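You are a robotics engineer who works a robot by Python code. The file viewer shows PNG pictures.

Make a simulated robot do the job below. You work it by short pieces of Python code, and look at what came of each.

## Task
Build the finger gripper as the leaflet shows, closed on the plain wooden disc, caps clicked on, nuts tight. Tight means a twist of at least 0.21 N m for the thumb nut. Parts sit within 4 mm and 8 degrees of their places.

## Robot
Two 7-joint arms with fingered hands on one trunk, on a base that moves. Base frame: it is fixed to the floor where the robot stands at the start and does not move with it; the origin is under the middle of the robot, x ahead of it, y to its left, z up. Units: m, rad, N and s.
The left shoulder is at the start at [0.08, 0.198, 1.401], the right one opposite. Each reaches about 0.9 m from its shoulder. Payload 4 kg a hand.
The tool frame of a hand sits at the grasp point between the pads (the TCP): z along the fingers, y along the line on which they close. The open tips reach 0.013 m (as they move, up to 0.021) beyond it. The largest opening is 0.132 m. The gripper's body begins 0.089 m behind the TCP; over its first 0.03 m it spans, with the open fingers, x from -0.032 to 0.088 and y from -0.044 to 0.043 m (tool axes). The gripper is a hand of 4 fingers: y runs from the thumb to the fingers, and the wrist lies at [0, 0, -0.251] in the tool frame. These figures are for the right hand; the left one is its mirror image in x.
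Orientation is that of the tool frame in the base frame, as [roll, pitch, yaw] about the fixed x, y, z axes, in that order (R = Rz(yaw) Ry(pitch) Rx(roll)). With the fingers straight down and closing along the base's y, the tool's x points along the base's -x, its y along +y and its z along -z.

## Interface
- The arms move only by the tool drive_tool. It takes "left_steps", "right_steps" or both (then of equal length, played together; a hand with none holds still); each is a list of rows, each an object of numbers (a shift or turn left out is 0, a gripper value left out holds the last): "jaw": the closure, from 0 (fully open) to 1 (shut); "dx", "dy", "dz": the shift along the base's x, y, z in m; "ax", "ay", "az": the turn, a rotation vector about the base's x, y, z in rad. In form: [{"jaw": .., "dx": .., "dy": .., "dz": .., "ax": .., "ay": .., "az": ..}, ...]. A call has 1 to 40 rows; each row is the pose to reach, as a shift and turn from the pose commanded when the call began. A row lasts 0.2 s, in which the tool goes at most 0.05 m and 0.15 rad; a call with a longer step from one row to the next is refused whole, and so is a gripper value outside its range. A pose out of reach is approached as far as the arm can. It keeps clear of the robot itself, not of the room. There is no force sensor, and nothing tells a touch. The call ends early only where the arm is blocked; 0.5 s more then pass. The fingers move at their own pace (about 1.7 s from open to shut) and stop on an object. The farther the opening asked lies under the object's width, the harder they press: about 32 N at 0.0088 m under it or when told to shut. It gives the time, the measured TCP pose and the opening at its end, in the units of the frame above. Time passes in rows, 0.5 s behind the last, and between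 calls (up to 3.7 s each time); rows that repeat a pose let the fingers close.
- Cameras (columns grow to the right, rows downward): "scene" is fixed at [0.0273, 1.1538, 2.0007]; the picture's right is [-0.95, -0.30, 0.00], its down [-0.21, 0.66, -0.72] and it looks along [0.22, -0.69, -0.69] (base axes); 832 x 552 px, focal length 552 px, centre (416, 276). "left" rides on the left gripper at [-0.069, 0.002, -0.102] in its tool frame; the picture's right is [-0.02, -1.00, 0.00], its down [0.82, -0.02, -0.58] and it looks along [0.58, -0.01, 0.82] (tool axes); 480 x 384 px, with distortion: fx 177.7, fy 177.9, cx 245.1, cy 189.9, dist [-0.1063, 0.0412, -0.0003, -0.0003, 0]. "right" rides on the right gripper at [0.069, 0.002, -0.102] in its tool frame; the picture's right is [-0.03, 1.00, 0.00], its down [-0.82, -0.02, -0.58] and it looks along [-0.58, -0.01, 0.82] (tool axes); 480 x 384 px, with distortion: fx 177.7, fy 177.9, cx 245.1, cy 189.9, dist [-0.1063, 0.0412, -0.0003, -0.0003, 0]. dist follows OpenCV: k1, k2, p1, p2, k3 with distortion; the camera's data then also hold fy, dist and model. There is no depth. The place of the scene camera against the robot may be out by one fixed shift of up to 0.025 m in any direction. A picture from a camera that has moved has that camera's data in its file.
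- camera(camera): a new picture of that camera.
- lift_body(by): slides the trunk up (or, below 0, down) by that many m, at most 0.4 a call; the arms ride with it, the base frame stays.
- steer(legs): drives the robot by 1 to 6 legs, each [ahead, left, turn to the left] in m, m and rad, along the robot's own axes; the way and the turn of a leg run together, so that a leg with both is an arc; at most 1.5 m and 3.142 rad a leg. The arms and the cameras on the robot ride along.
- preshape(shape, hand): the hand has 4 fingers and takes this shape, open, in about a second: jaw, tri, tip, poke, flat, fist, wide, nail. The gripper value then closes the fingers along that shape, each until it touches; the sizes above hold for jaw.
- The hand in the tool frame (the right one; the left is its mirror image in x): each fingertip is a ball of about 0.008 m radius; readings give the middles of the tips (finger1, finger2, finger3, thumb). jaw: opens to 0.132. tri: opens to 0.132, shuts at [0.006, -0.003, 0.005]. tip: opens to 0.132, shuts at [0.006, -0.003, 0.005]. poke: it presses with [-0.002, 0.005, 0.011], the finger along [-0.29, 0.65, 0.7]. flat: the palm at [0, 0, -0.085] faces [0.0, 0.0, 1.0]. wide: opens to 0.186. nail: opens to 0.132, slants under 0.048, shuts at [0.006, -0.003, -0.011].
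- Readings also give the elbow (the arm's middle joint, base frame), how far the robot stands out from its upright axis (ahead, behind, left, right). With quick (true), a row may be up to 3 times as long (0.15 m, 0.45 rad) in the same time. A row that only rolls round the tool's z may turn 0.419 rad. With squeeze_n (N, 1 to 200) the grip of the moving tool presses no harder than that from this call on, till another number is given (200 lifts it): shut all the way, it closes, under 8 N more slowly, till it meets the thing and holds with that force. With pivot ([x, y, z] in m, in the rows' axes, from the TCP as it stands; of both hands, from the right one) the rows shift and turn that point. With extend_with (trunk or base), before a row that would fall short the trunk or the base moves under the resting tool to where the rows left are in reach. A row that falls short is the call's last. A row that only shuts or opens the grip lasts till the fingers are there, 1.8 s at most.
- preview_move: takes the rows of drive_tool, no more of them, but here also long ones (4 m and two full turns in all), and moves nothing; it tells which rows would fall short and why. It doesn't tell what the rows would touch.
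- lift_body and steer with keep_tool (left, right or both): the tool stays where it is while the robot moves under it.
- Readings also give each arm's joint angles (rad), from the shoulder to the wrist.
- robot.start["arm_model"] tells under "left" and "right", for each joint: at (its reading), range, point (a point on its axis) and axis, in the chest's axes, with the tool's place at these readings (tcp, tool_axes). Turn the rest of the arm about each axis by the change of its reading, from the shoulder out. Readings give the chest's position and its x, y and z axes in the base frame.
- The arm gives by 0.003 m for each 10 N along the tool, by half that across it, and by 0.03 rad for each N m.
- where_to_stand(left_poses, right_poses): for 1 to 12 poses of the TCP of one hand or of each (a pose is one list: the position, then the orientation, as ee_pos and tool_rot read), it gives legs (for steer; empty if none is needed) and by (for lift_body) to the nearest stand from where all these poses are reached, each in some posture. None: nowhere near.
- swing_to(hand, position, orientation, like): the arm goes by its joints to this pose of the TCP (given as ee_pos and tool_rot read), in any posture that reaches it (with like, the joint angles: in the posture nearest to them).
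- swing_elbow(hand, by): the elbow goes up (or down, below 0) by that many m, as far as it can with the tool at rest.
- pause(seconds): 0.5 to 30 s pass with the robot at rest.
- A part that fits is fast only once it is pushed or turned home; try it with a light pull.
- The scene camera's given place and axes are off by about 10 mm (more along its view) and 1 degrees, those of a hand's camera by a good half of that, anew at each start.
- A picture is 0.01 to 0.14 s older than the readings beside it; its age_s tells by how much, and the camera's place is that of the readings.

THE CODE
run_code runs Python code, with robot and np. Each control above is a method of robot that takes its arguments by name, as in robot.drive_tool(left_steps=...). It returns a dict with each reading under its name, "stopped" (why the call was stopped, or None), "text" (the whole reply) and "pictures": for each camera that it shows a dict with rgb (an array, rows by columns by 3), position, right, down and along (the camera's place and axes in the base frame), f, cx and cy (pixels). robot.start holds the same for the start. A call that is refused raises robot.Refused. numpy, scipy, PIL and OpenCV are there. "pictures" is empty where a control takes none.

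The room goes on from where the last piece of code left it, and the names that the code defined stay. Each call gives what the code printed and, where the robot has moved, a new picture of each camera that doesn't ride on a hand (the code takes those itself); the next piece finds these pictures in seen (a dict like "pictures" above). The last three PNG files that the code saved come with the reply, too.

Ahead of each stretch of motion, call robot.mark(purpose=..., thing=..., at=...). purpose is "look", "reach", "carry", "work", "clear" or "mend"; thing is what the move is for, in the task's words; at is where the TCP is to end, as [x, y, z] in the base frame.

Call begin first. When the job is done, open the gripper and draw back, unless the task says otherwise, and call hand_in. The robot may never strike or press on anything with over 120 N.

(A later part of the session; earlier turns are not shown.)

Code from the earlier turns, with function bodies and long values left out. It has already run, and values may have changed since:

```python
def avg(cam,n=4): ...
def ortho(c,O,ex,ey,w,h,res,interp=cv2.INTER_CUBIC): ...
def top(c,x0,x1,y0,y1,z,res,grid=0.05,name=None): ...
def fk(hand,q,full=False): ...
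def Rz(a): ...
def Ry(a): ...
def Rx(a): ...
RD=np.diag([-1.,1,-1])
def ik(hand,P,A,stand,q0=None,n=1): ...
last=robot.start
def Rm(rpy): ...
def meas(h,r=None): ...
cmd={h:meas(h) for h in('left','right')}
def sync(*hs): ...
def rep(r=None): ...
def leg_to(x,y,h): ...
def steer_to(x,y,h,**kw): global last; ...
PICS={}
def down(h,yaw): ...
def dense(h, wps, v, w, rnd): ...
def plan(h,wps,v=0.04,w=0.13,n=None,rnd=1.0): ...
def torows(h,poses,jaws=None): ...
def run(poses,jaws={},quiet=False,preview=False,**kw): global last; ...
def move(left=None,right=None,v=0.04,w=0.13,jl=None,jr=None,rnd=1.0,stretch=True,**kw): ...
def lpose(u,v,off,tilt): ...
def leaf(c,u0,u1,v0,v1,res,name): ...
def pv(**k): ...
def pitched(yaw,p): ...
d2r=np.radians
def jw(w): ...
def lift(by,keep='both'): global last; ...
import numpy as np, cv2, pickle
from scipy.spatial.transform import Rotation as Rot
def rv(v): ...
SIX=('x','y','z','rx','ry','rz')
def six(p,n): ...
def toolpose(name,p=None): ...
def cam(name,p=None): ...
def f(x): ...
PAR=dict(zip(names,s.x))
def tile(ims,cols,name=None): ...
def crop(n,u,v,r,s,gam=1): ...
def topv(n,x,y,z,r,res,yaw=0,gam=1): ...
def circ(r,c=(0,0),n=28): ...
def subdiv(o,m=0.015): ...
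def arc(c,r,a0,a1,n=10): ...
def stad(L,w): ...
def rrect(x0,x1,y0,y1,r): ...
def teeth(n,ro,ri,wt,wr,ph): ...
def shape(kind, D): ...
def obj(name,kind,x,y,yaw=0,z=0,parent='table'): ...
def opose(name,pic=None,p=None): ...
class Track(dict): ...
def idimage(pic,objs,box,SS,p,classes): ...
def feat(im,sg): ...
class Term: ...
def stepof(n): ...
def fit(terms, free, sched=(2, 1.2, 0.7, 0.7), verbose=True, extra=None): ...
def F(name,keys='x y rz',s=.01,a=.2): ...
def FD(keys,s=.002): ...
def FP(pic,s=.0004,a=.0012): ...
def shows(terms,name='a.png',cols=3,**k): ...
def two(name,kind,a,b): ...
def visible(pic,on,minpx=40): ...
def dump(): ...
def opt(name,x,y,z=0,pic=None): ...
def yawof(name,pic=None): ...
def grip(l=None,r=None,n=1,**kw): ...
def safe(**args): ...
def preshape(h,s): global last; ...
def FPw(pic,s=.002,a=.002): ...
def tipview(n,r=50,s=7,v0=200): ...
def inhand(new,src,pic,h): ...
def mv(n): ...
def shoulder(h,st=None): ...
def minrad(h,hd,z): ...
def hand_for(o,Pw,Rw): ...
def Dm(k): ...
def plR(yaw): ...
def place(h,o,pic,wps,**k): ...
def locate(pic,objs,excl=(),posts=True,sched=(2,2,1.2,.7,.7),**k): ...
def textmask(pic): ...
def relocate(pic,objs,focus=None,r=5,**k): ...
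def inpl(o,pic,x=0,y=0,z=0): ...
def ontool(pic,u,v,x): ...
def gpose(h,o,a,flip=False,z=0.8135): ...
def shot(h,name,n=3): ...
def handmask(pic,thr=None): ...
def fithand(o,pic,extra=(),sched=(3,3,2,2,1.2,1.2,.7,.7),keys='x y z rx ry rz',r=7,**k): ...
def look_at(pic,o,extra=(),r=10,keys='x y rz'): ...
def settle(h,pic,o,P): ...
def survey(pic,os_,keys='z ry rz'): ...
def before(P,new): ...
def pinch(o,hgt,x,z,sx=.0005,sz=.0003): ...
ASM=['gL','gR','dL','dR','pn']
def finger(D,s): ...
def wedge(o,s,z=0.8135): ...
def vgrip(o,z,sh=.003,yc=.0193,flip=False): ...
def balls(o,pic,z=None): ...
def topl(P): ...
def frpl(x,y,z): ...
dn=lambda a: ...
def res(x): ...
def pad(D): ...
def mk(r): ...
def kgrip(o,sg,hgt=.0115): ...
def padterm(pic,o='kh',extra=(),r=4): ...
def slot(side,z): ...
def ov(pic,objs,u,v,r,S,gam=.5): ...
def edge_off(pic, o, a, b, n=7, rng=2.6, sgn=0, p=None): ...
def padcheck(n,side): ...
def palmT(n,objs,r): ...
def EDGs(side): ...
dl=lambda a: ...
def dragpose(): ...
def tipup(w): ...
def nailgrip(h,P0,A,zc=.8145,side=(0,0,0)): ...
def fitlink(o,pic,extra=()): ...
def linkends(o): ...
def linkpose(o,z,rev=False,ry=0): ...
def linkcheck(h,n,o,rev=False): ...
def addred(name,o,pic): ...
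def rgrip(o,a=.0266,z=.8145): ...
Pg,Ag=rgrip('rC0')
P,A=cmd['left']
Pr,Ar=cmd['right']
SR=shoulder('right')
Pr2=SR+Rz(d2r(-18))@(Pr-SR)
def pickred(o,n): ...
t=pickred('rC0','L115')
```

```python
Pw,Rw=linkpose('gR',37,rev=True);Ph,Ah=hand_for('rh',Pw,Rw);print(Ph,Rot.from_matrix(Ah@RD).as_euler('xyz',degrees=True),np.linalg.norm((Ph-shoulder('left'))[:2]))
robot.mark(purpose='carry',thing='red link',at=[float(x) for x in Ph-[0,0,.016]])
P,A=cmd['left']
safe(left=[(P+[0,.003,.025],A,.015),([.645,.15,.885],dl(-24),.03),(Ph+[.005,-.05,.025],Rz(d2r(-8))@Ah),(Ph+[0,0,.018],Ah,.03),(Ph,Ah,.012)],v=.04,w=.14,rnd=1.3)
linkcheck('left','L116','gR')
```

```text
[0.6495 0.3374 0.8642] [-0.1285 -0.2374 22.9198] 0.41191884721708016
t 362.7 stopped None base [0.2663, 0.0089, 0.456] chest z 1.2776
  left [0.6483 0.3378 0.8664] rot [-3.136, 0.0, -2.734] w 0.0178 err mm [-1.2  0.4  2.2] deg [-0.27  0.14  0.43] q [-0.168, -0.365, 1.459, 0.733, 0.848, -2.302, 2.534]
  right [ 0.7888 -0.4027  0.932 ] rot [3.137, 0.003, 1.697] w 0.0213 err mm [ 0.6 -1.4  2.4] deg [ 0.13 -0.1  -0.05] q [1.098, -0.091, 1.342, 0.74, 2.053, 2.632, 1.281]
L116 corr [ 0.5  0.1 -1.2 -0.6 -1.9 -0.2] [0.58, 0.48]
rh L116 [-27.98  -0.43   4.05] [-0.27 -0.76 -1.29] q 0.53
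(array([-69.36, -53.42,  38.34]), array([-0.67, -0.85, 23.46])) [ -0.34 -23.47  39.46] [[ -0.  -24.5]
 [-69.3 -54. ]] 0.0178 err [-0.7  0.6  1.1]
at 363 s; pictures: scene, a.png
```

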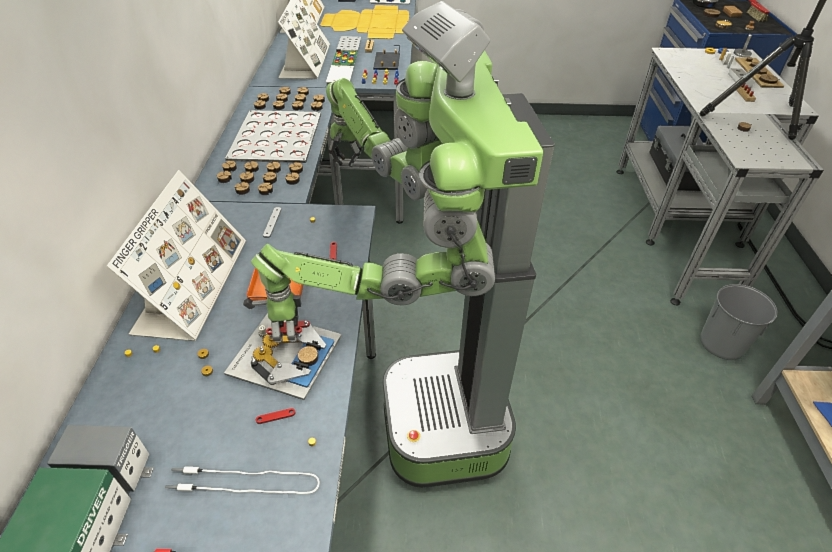

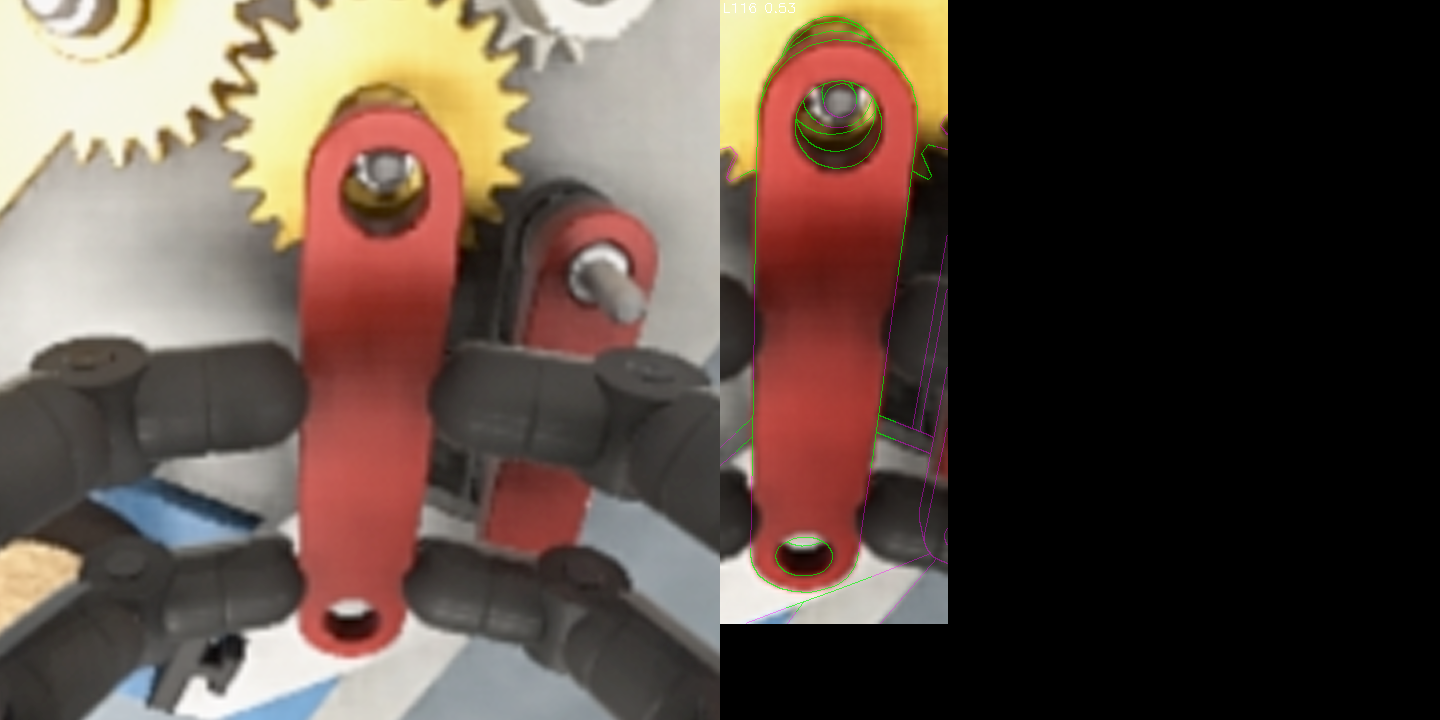

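```python
tf=Term('L116',['pl']+ASM+['rh'],focus=['fR','rRo','kR'],r=3,dil=3);fit([tf],{**F('fR','x y rz',.0007,.01),**F('rRo','rz')},sched=(1.5,1.2,.7))
PAR['gR.rz']=d2r(203.4)
place('left','rh','L116',[linkpose('gR',33.5,True)+(.004,),linkpose('gR',26.5,True)+(.004,)],quiet=True,rnd=.5)
linkcheck('left','L117','gR')
```

```text
fR.x=-69.95(0.29|-0.15) fR.y=-54.17(0.32|0.03) fR.rz=-89.20(0.35|-0.03) rRo.rz=-156.37(0.48|-0.06)
q [('L116', 0.75)]
L117 corr [ 0.9  0.9  0.2 -2.8 -3.3  0.7] [0.57, 0.48]
rh L117 [-27.77  -0.32   3.91] [ 0.16 -2.35 -1.26] q 0.69
(array([-68.9 , -54.08,  25.42]), array([ 0.42, -1.93, 23.47])) [  0.08 -24.13  27.96] [[ -0.  -24.5]
 [-69.1 -54.4]] 0.0178 err [ 0.1  0.1 -0.8]
at 364 s; pictures: scene, a.png
```

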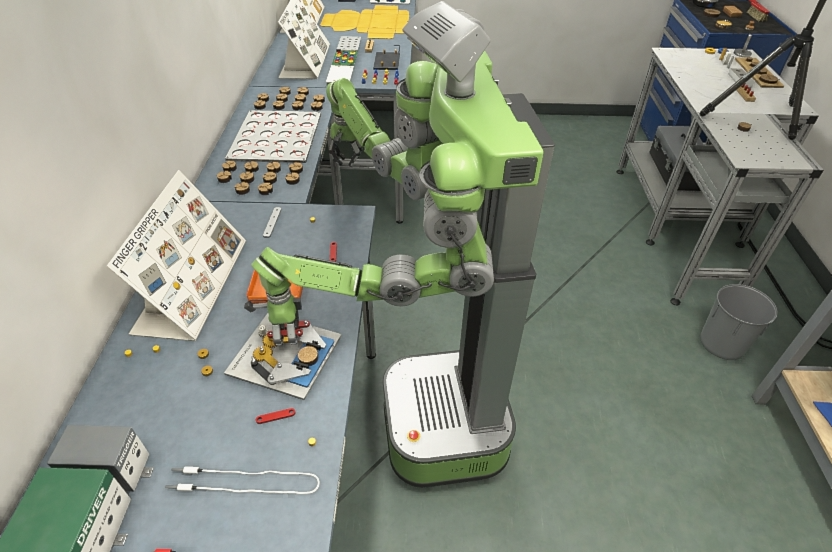

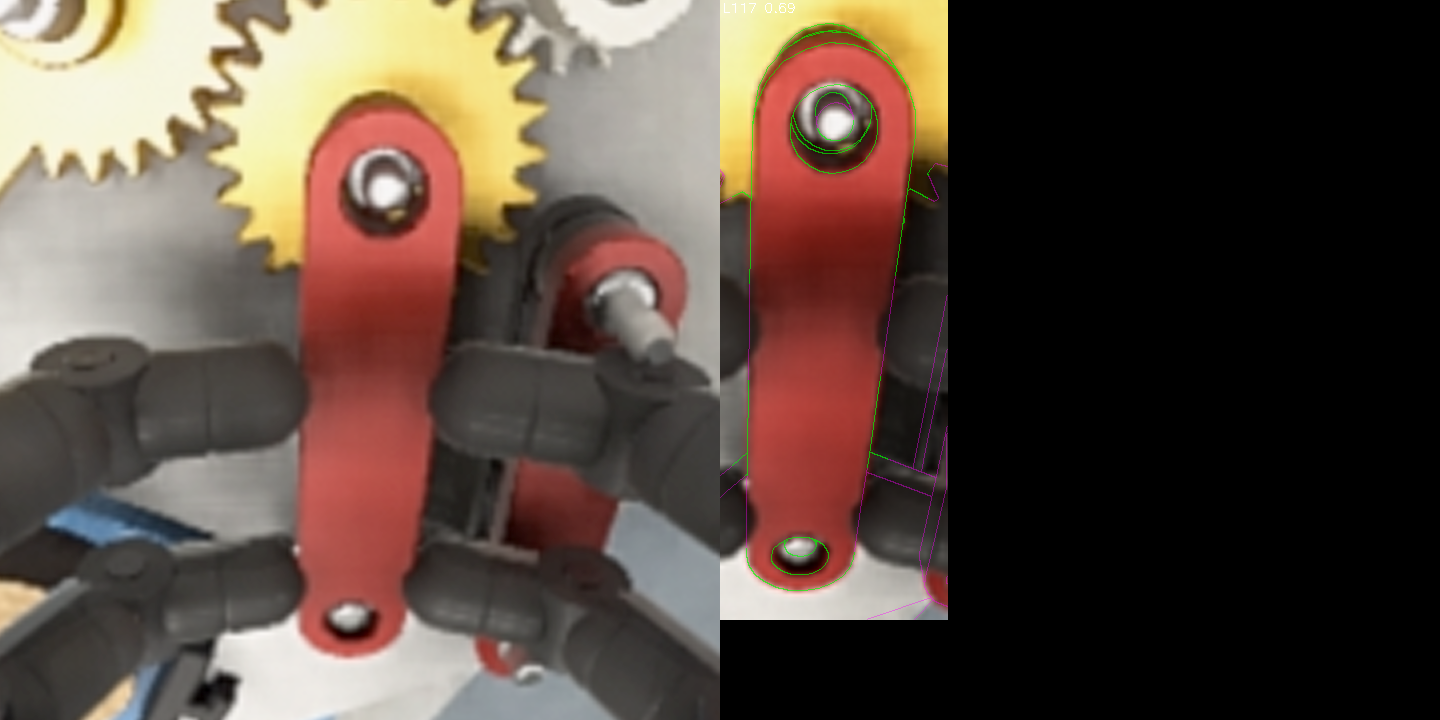

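```python
def dropred(name,o,dz,dxy,n1,n2,away,turn):
    P,A=cmd['left']
    safe(left=[(P+[dxy[0],dxy[1],dz],A,.003)],quiet=True,rnd=.4)
    shot('left',n1);print(np.round((last['left_ee_pos']-cmd['left'][0])*1e3,1),last['left_width'])
    robot.mark(purpose='clear',thing='red link',at=[float(x) for x in P+[away[0],away[1],.055]])
    grip(l=jw(.027),n=2,quiet=True)
    P,A=cmd['left'];safe(left=[(P+[0,0,.028],A,.02),(P+[away[0],away[1],.06],Rz(d2r(turn))@A,.03)],quiet=True,rnd=.7)
    shot('left',n2);t=addred(name,o,n2);dump()
    tile([crop(n1,250,160,90,3,.8),crop(n2,250,150,120,3,.8),t.show(S=4)],3,'a.png')
dropred('rRi','gR',-.0055,(0,-.0003),'L118','L119',(0,-.02),-15)
```

```text
[ 1.  -1.7  3.1] 0.0178
L119 corr [-0.3  0.   0.4 -1.6 -1.2  0.5] [0.65, 0.55]
rRi.z=15.85(0.04|-0.01) rRi.ry=-0.05(0.20|-0.09) rRi.rz=-156.05(0.14|0.11) rRi.x=0.05(0.10|-0.05) rRi.y=-24.07(0.10|0.10)
q [('L119', 0.53)]
at 368 s; pictures: scene
```

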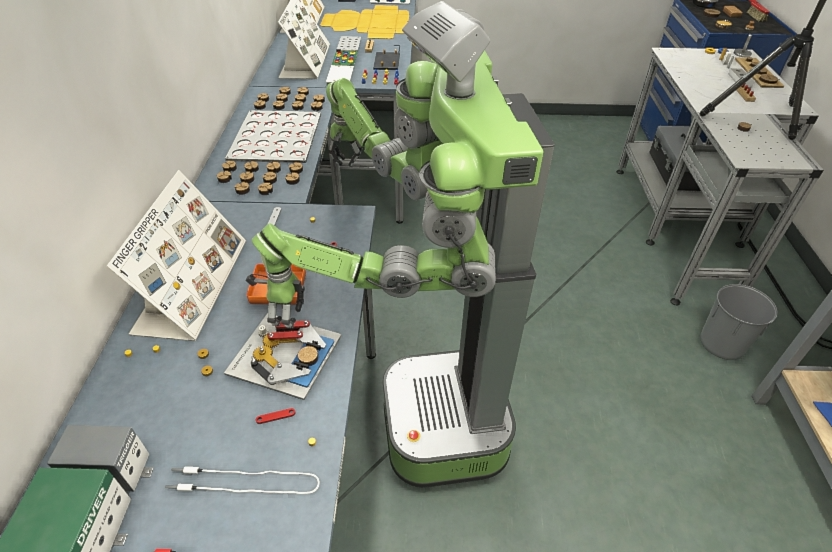

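```python
tile([crop('L118',250,160,90,4,.8),crop('L119',230,150,120,3,.8)],2,'b.png')
```

```text
at 368 s; pictures: b.png
```

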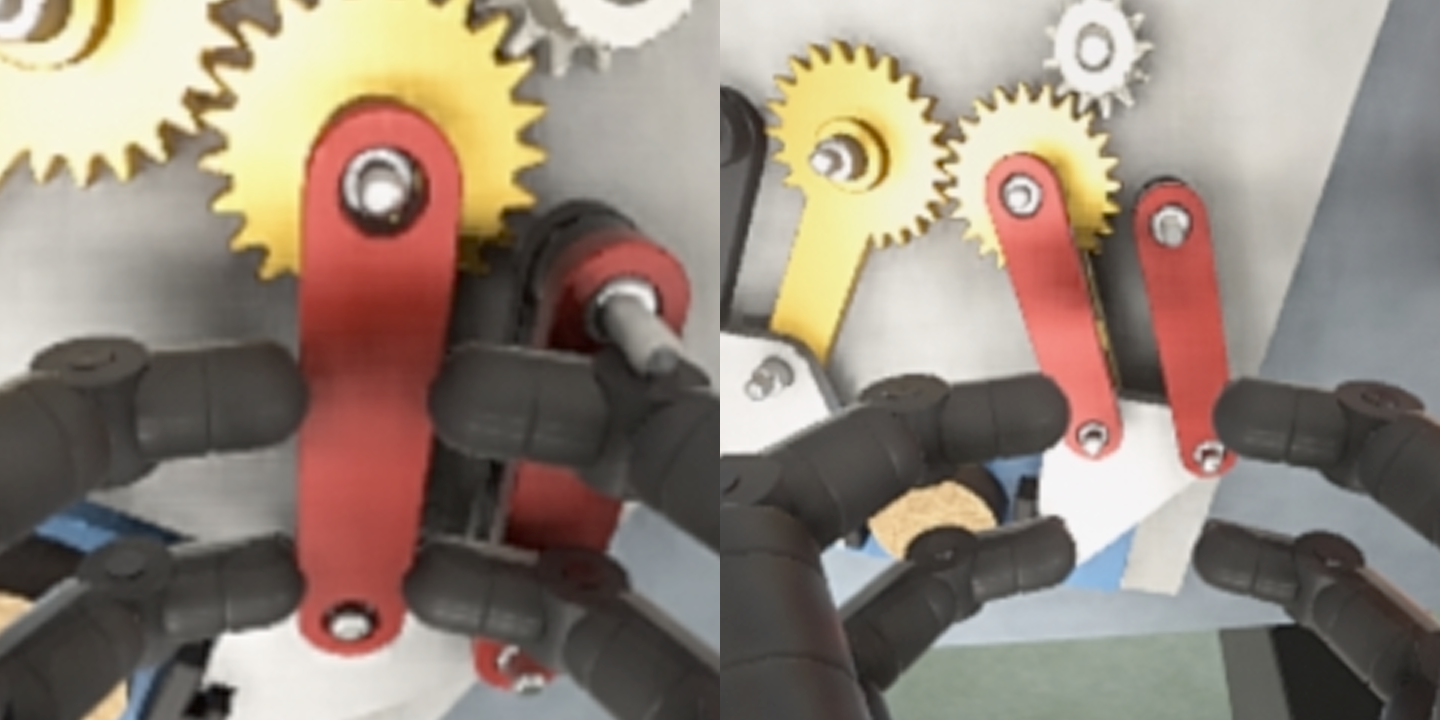

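```python
Pg,Ag=rgrip('rD0');print(Pg)
robot.mark(purpose='reach',thing='red link',at=[float(x) for x in Pg])
safe(left=[([.665,.14,.905],dl(-35)),(Pg+[0,.012,.065],Ag),(Pg+[0,0,.04],Ag,.025)],v=.048,w=.145,rnd=1.2,jl=jw(.031))
shot('left','L120');t=look_at('L120','rD0',r=10)
tile([crop('L120',240,192,190,2,1),t.show(S=4)],2,'a.png')
```

```text
[ 0.685  -0.0273  0.8145]
t 370.4 stopped None base [0.2663, 0.0089, 0.456] chest z 1.2771
  left [ 0.6847 -0.029   0.852 ] rot [-3.14, -0.002, 1.953] w 0.0298 err mm [-0.3 -1.7 -2.5] deg [ 0.07  0.13 -0.3 ] q [-0.981, 0.129, 1.082, 0.541, 0.766, -2.182, 1.676]
  right [ 0.789  -0.4017  0.9309] rot [3.137, 0.003, 1.697] w 0.0213 err mm [ 0.8 -0.4  1.3] deg [ 0.13 -0.1  -0.05] q [1.096, -0.096, 1.347, 0.742, 2.051, 2.634, 1.281]
rD0 [674.4  -3.1] yaw -68.2 dz 1.2 q 0.73
at 370 s; pictures: scene, a.png
```

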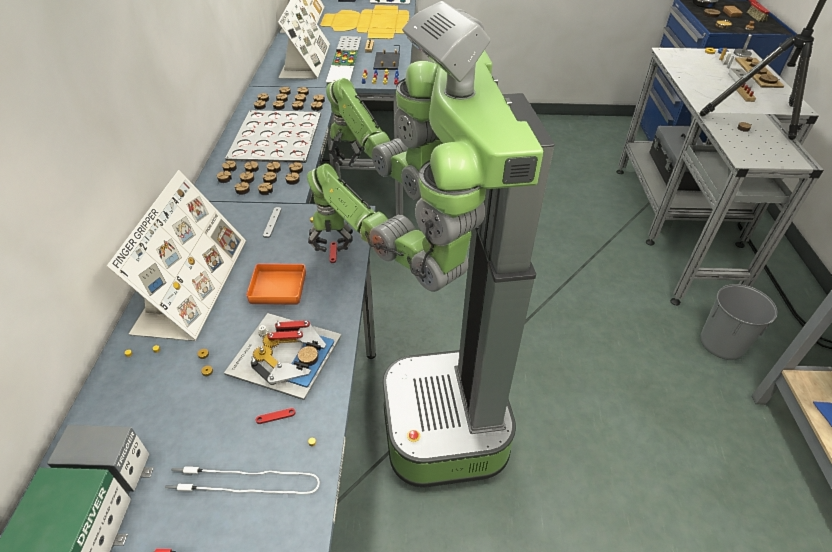

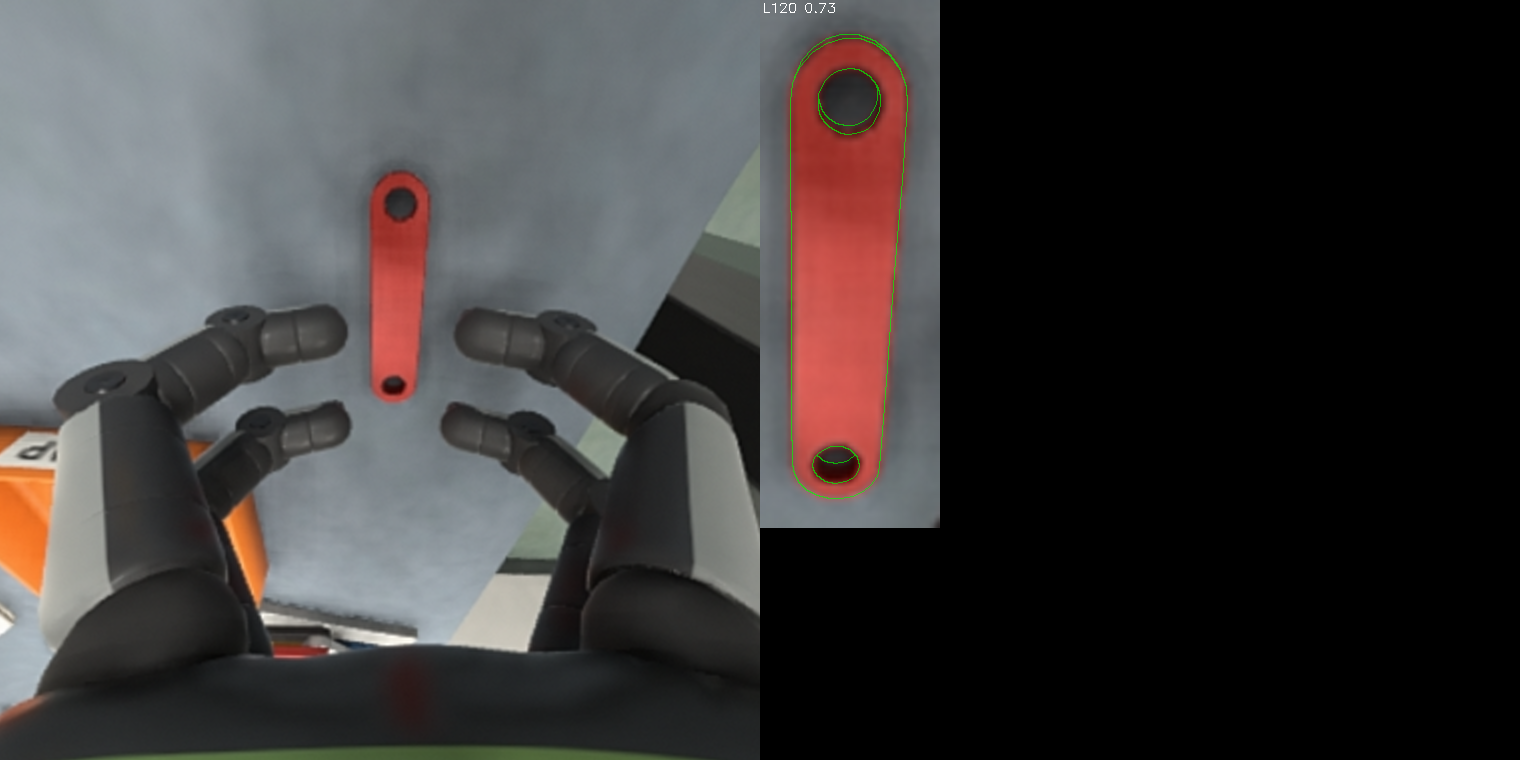

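```python
t=pickred('rD0','L121');e=six(PAR,'rh');assert e[2]>.002 and abs(e[4])<.05 and t.q>.5
Pw,Rw=linkpose('gL',37,rev=True);Ph,Ah=hand_for('rh',Pw,Rw);print(Ph,Rot.from_matrix(Ah@RD).as_euler('xyz',degrees=True))
robot.mark(purpose='carry',thing='red link',at=[float(x) for x in Ph-[0,0,.018]])
P,A=cmd['left']
safe(left=[(P+[0,.003,.025],A,.015),([.672,.04,.885],dl(-60),.03),([.665,.25,.89],dl(-40)),(Ph+[.003,-.04,.025],Ah),(Ph+[0,0,.016],Ah,.03),(Ph,Ah,.012)],v=.042,w=.14,rnd=1.3)
linkcheck('left','L122','gL')
```

```text
closed 0.018 [[-0.0184, 0.0142, -0.0111], [0.018, 0.0158, -0.0107], [0.0178, -0.0158, -0.0113], [-0.0188, -0.0175, -0.0118]] [0.6844, -0.0278, 0.8167]
lifted 0.0174 [[-0.0184, 0.0142, -0.0111], [0.018, 0.0158, -0.0107], [0.0178, -0.0158, -0.0113], [-0.0188, -0.0175, -0.0118]] [0.685, -0.0276, 0.8289]
rh L121 [-25.61  -0.2    3.43] [-0.01 -0.53 -1.72] q 0.66
[0.6498 0.4243 0.8642] [  0.0221   0.5286 -23.0153]
t 378.8 stopped None base [0.2663, 0.0089, 0.456] chest z 1.2742
  left [0.6506 0.4255 0.863 ] rot [3.138, -0.002, 2.746] w 0.0175 err mm [ 0.8  1.2 -1.2] deg [ 0.01 -0.45  0.35] q [0.017, -0.166, 1.316, 0.675, 0.836, -2.299, 1.541]
  right [ 0.7891 -0.4024  0.9308] rot [3.137, 0.003, 1.697] w 0.0213 err mm [ 0.9 -1.1  1.2] deg [ 0.13 -0.1  -0.05] q [1.098, -0.091, 1.351, 0.733, 2.049, 2.639, 1.276]
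L122 corr [ 0.7  0.6 -0.2  1.6 -0.7 -0.9] [0.51, 0.32]
rh L122 [-25.72   0.14   2.78] [-0.73  0.27 -2.38] q 0.57
(array([-67.69,  56.38,  34.68]), array([ -0.43,   0.4 , -23.69])) [ 1.2  26.15 34.16] [[ -0.   24.4]
 [-69.1  54.2]] 0.0175 err [ 1.5  1.9 -1.5]
at 379 s; pictures: scene, a.png
```

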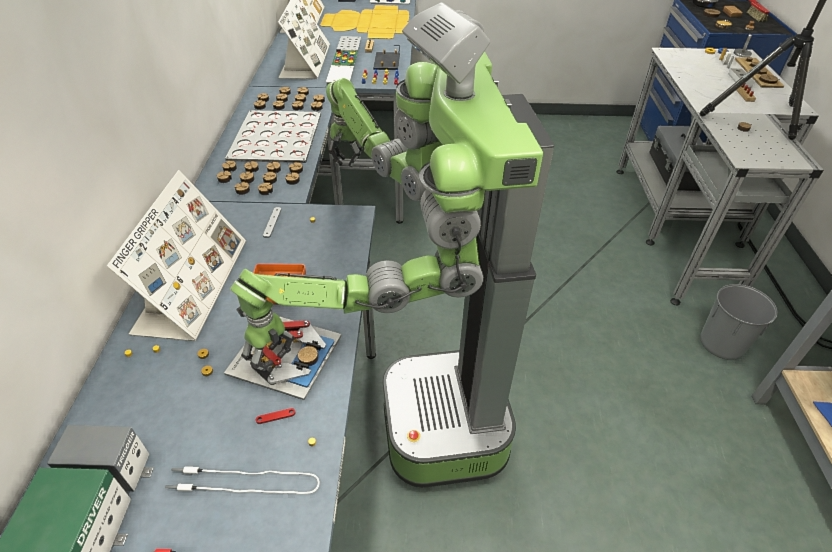

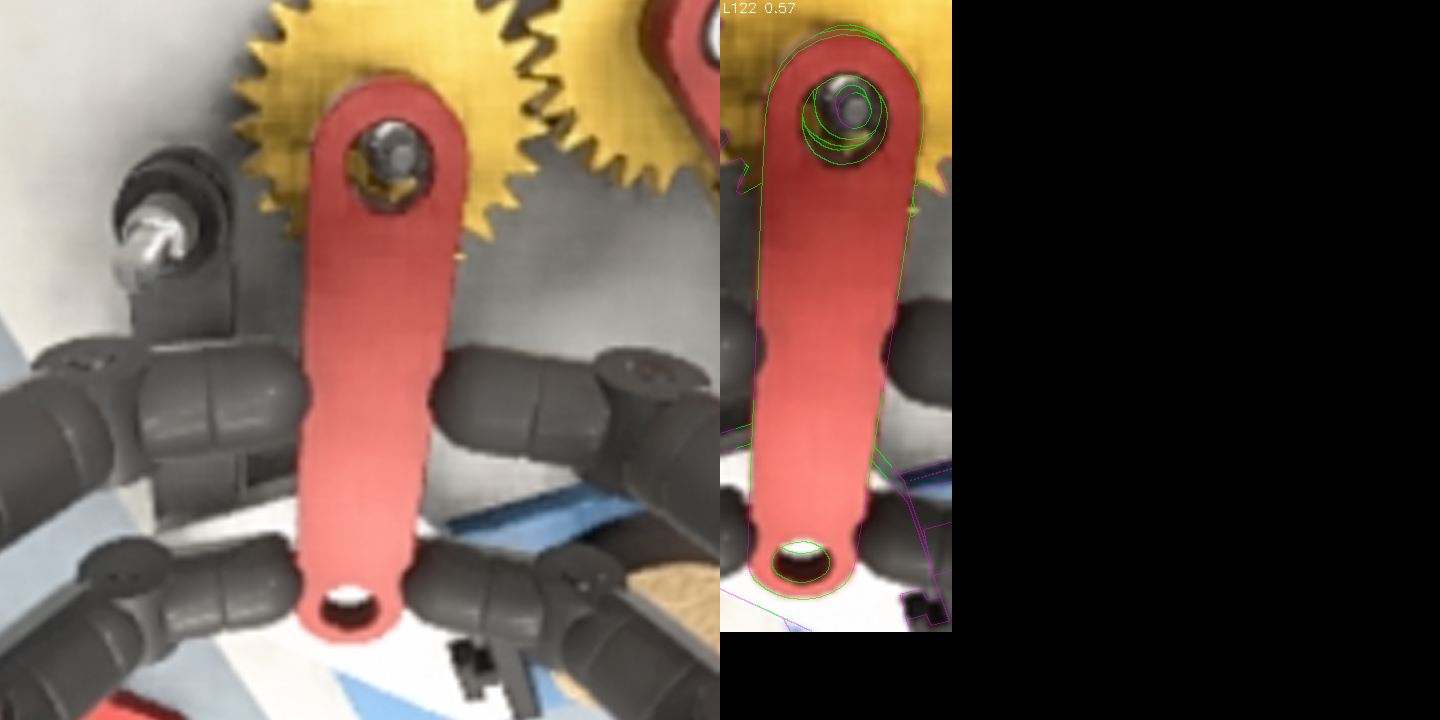

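```python
place('left','rh','L122',[linkpose('gL',33.5,True)+(.002,),linkpose('gL',26.8,True)+(.004,)],quiet=True,rnd=.5)
linkcheck('left','L123','gL')
```

```text
L123 corr [ 0.8  1.7 -1.1 -2.2 -1.9  1.4] [0.44, 0.28]
rh L123 [-25.66   0.24   2.73] [ 0.16 -0.23 -2.26] q 0.53
(array([-69.32,  53.44,  28.99]), array([  0.7 ,  -0.41, -23.44])) [-0.29 23.51 29.53] [[ -0.   24.4]
 [-69.1  54.2]] 0.0175 err [-0.4 -1.   2.2]
at 380 s; pictures: scene, a.png
```

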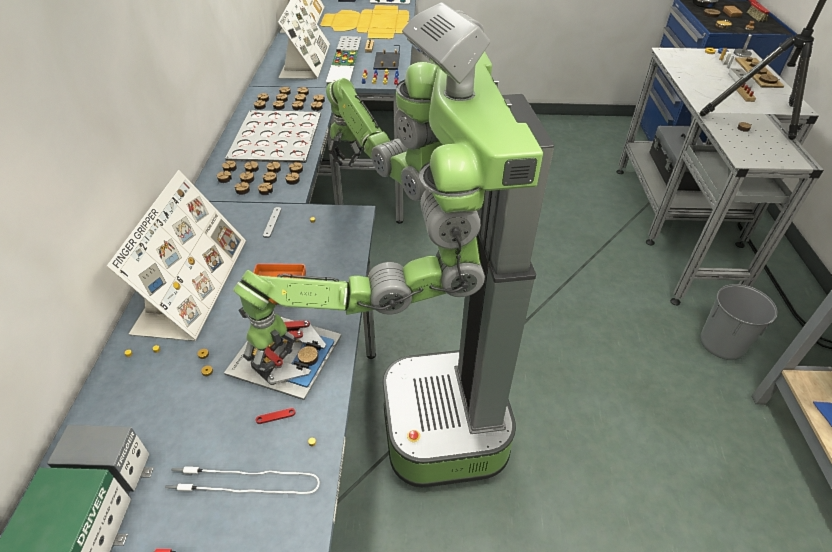

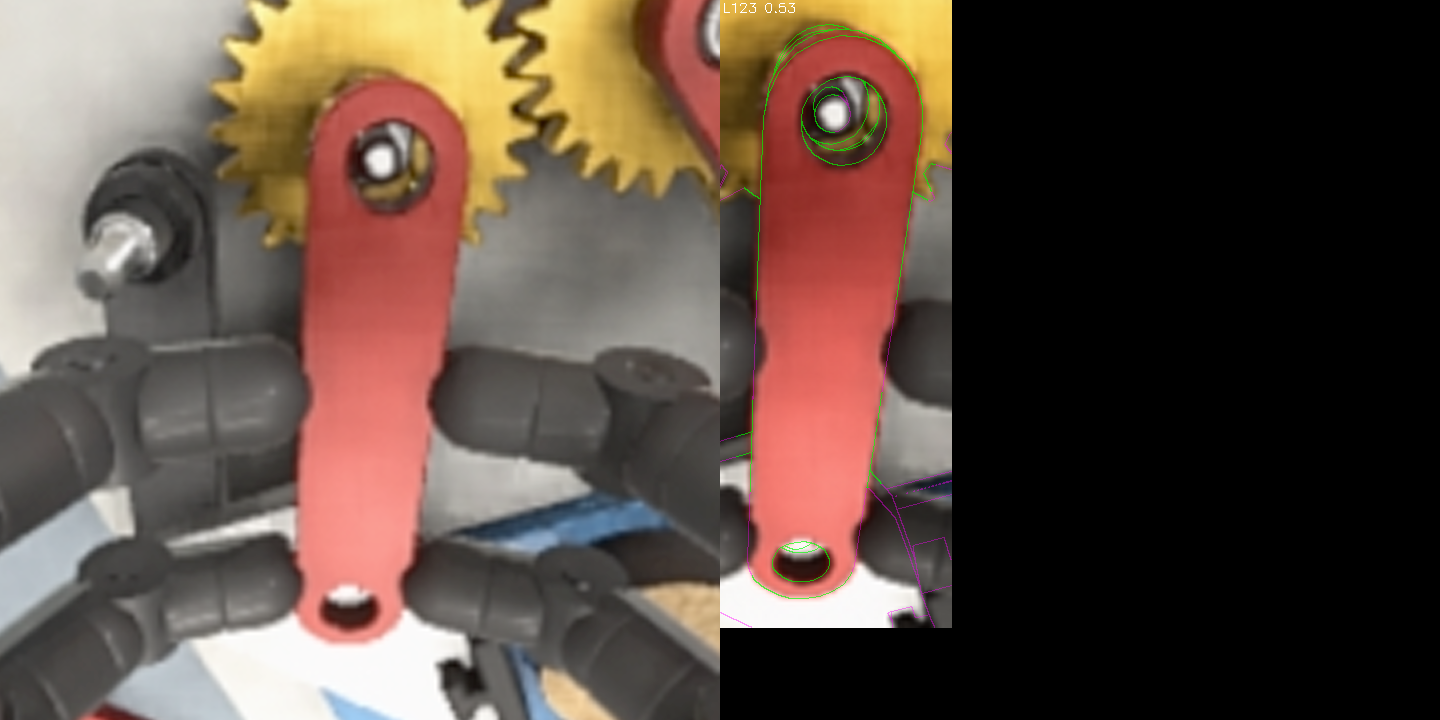

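```python
place('left','rh','L123',[linkpose('gL',26.5,True)+(.002,),linkpose('gL',19.5,True)+(.003,)],quiet=True,rnd=.5)
linkcheck('left','L124','gL')
```

```text
L124 corr [ 0.4  0.7 -1.8  1.  -1.6  1.5] [0.51, 0.35]
rh L124 [-25.12  -0.     3.69] [ 0.28 -0.61 -2.27] q 0.56
(array([-68.82,  53.95,  18.99]), array([  0.51,  -0.32, -22.99])) [ 0.44 24.55 19.41] [[ -0.   24.4]
 [-69.1  54.2]] 0.0175 err [-0.1  0.3 -1.5]
at 381 s; pictures: scene, a.png
```

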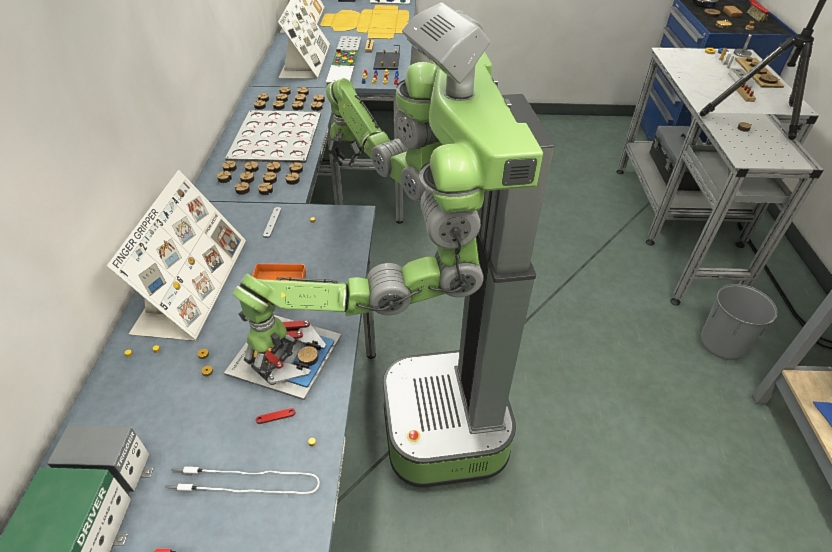

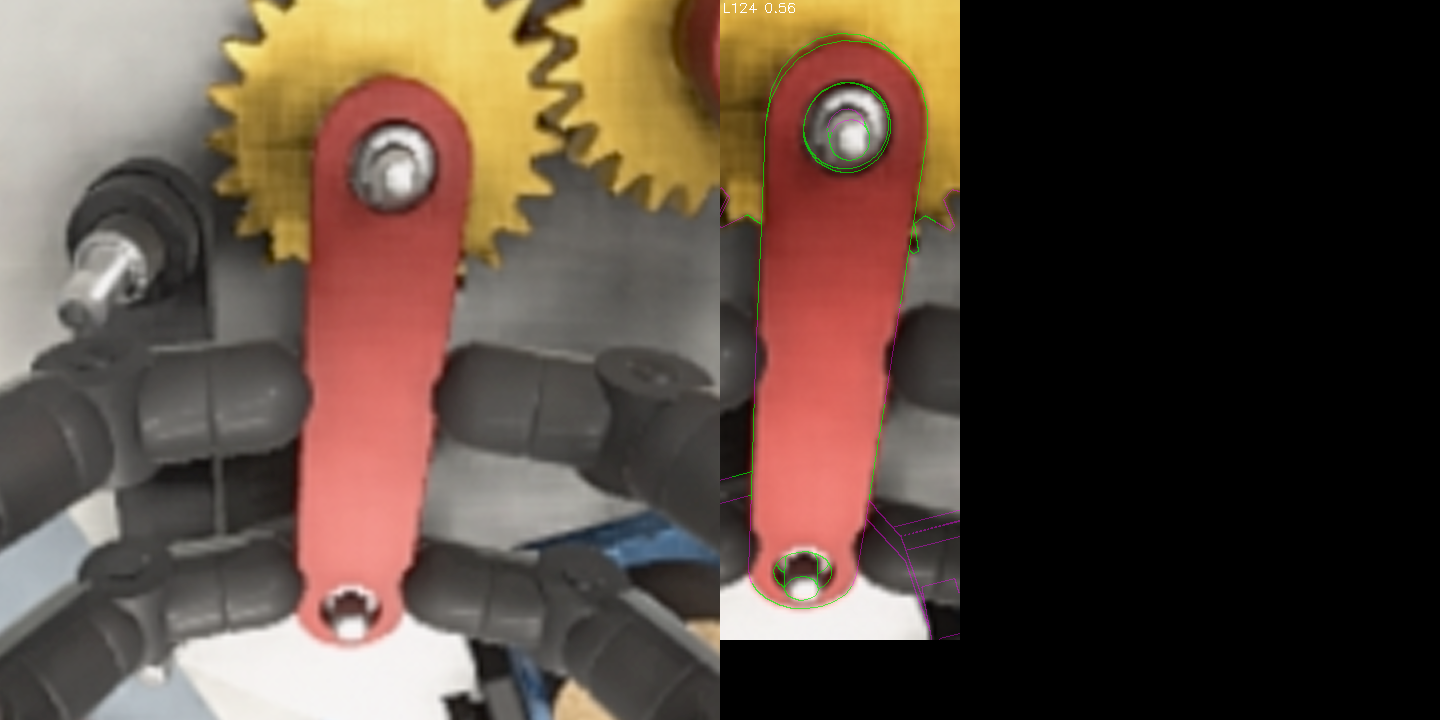

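```python
P,A=cmd['left']
robot.mark(purpose='clear',thing='red link',at=[float(x) for x in P+[0,0.015,.06]])
grip(l=jw(.030),n=2,quiet=True)
safe(left=[(P+[0,0,.028],A,.02),(P+[-.003,.015,.06],Rz(d2r(-20))@A,.03)],quiet=True,rnd=.7)
shot('left','L125');t0=addred('rLi','gL','L125');dump();assert abs(PAR['rLi.rz']-d2r(156.6))<.05
Pg,Ag=rgrip('rB0');print(Pg,np.linalg.norm((Pg-shoulder('left'))[:2]))
robot.mark(purpose='reach',thing='red link',at=[float(x) for x in Pg])
safe(left=[(Pg+[.008,-.012,.07],dl(-128)),(Pg+[0,0,.04],Ag,.025)],v=.048,w=.148,rnd=1.0)
shot('left','L126');t=look_at('L126','rB0',r=10)
tile([crop('L125',250,150,120,3,.8),t0.show(S=4),t.show(S=4)],3,'b.png')
```

```text
L125 corr [ 1.1  1.2 -1.2 -0.6  0.6 -1.8] [0.62, 0.57]
rLi.z=14.81(0.25|0.21) rLi.ry=-1.24(0.20|-0.02) rLi.rz=156.68(0.09|-0.01) rLi.x=0.04(0.09|0.10) rLi.y=24.42(0.11|-0.03)
q [('L125', 0.63)]
[0.5862 0.5609 0.8145] 0.47256940958482896
t 387.5 stopped None base [0.2663, 0.0089, 0.456] chest z 1.2742
  left [0.5848 0.561  0.854 ] rot [3.14, -0.001, 0.596] w 0.0284 err mm [-1.4  0.1 -0.5] deg [-0.04 -0.1   0.05] q [0.344, 0.105, 0.813, 1.005, 0.976, -2.484, -0.801]
  right [ 0.7889 -0.4021  0.931 ] rot [3.137, 0.003, 1.697] w 0.0213 err mm [ 0.7 -0.8  1.4] deg [ 0.13 -0.1  -0.05] q [1.1, -0.091, 1.351, 0.733, 2.049, 2.639, 1.276]
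rB0 [608.6 575.7] yaw -146.0 dz 0.9 q 0.70
at 387 s; pictures: scene
```

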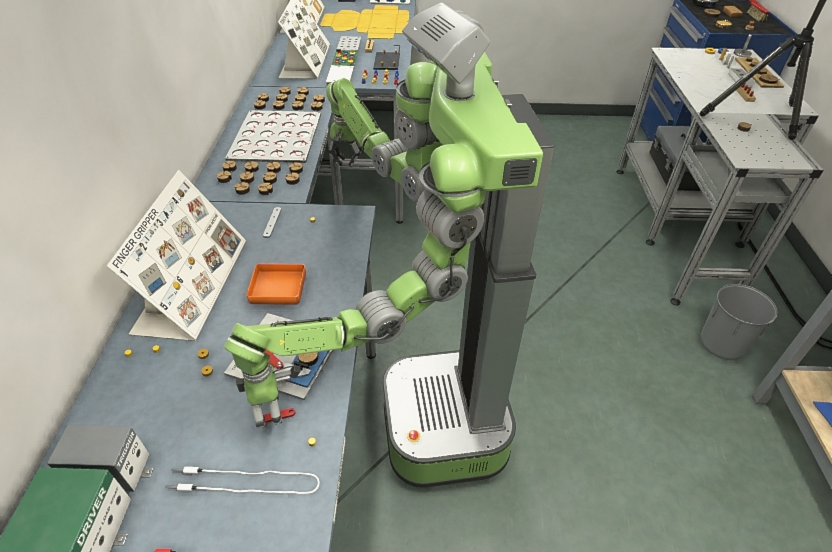

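```python
t=pickred('rB0','L127');e=six(PAR,'rh');assert e[2]>.002 and abs(e[4])<.05 and t.q>.5
Pw,Rw=linkpose('dL',44);Ph,Ah=hand_for('rh',Pw,Rw);print(Ph,Rot.from_matrix(Ah@RD).as_euler('xyz',degrees=True))
robot.mark(purpose='carry',thing='red link',at=[float(x) for x in Ph-[0,0,.022]])
P,A=cmd['left']
safe(left=[(P+[0,0,.025],A,.015),(P+[.02,-.02,.056],Rz(d2r(-18))@A,.03),(Ph+[0,0,.016],Ah,.03),(Ph,Ah,.012)],v=.042,w=.14,rnd=1.3)
linkcheck('left','L128','dL')
tile([crop('L125',250,150,120,3,.8),t0.show(S=4)],2,'b.png')
```

```text
closed 0.0189 [[-0.0179, 0.0145, -0.012], [0.0182, 0.0162, -0.0119], [0.0183, -0.0152, -0.0123], [-0.0189, -0.0176, -0.0124]] [0.5858, 0.5618, 0.8153]
lifted 0.0182 [[-0.0179, 0.0145, -0.012], [0.0175, 0.0161, -0.0106], [0.018, -0.0159, -0.0109], [-0.0189, -0.0176, -0.0124]] [0.5859, 0.5613, 0.8293]
rh L127 [-25.61   0.03   3.35] [ 0.92 -1.58 -1.68] q 0.61
[0.6721 0.4525 0.8708] [ -0.8735   1.608  156.6344]
t 394.9 stopped None base [0.2663, 0.0089, 0.456] chest z 1.2742
  left [0.6708 0.4518 0.8712] rot [-3.132, -0.03, -0.409] w 0.0181 err mm [-1.3 -0.7  0.4] deg [-0.34  0.03 -0.08] q [0.056, 0.131, 0.764, 1.091, 1.059, -2.571, -1.442]
  right [ 0.7891 -0.4022  0.9309] rot [3.137, 0.003, 1.697] w 0.0213 err mm [ 0.9 -0.9  1.3] deg [ 0.13 -0.1  -0.05] q [1.1, -0.091, 1.351, 0.733, 2.049, 2.639, 1.276]
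L128 corr [ 1.  -0.  -1.7  0.7 -0.8 -1.4] [0.7, 0.39]
rh L128 [-25.65  -0.12   3.45] [ 0.63 -1.54 -1.69] q 0.61
(array([-0.26, 63.48, 42.87]), array([ -0.02,   0.19, 156.22])) [-69.11  93.83  42.61] [[ -0.   64.1]
 [-68.9  94.3]] 0.0181 err [-0.3 -0.7 -1.3]
at 395 s; pictures: scene, a.png, b.png
```

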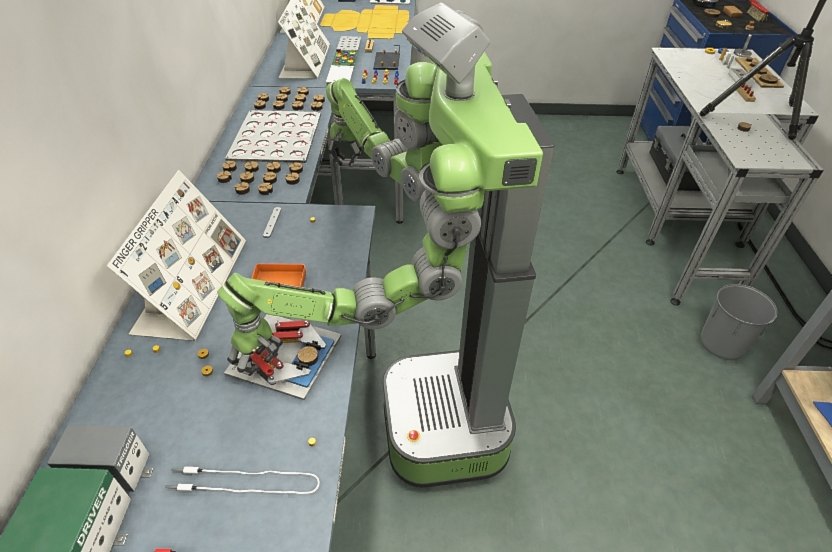

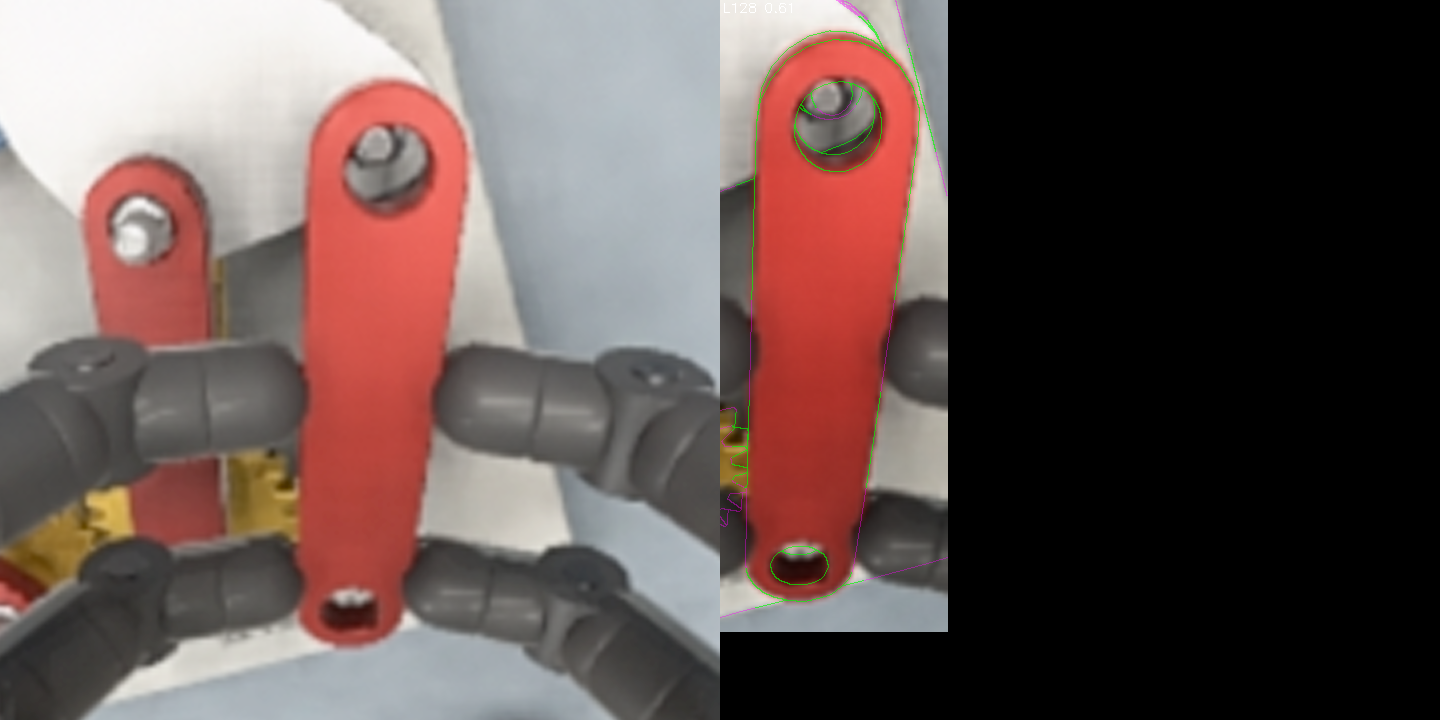

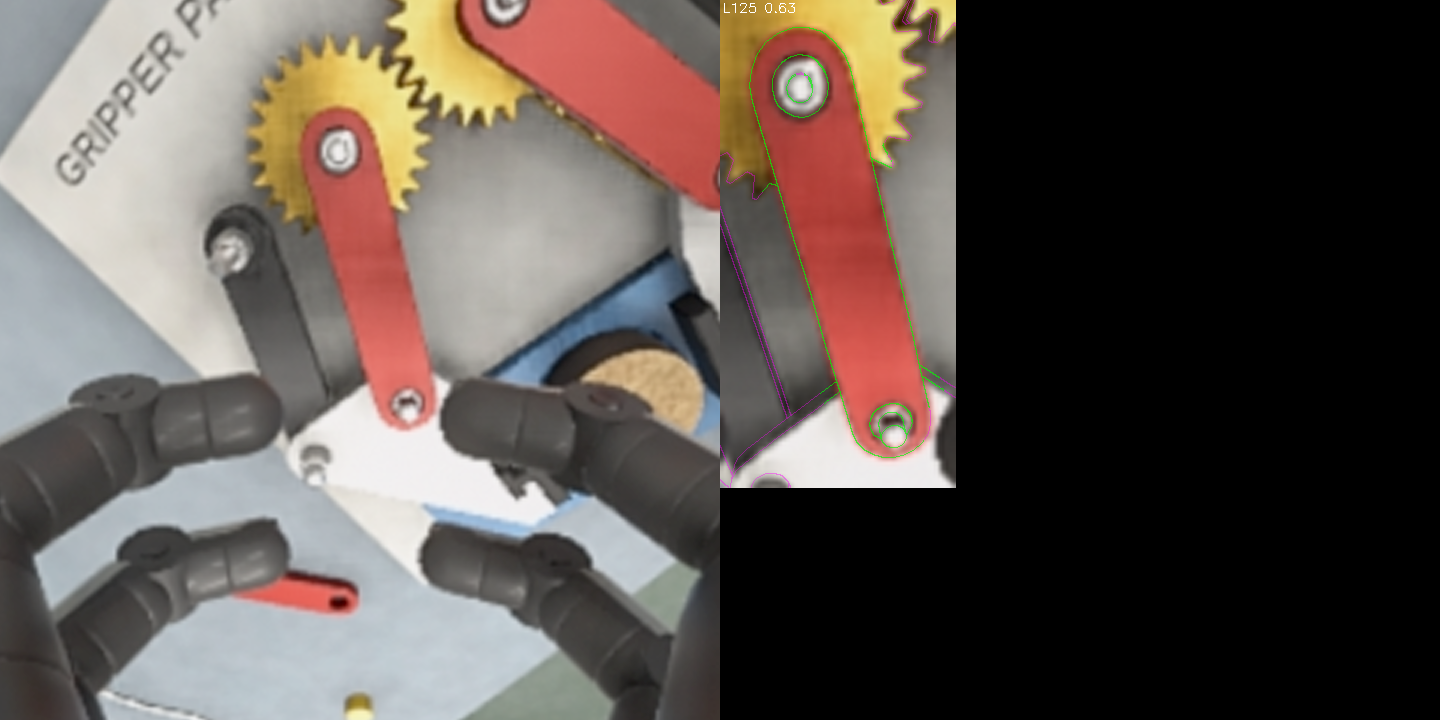

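```python
PAR['dL.rz']=d2r(156.7)
place('left','rh','L128',[linkpose('dL',40)+(.004,),linkpose('dL',26.5)+(.005,)],quiet=True,rnd=.5)
linkcheck('left','L129','dL')
```

```text
L129 corr [-0.1 -0.7 -0.4  0.8 -1.3  1.5] [0.67, 0.65]
rh L129 [-25.44  -0.14   3.34] [ 0.81 -1.59 -1.56] q 0.53
(array([ 0.23, 65.01, 25.3 ]), array([ -0.19,  -0.42, 156.98])) [-69.02  94.43  25.84] [[ -0.   64.1]
 [-69.1  93.9]] 0.0181 err [ 0.4  0.7 -0.9]
at 396 s; pictures: scene, a.png
```

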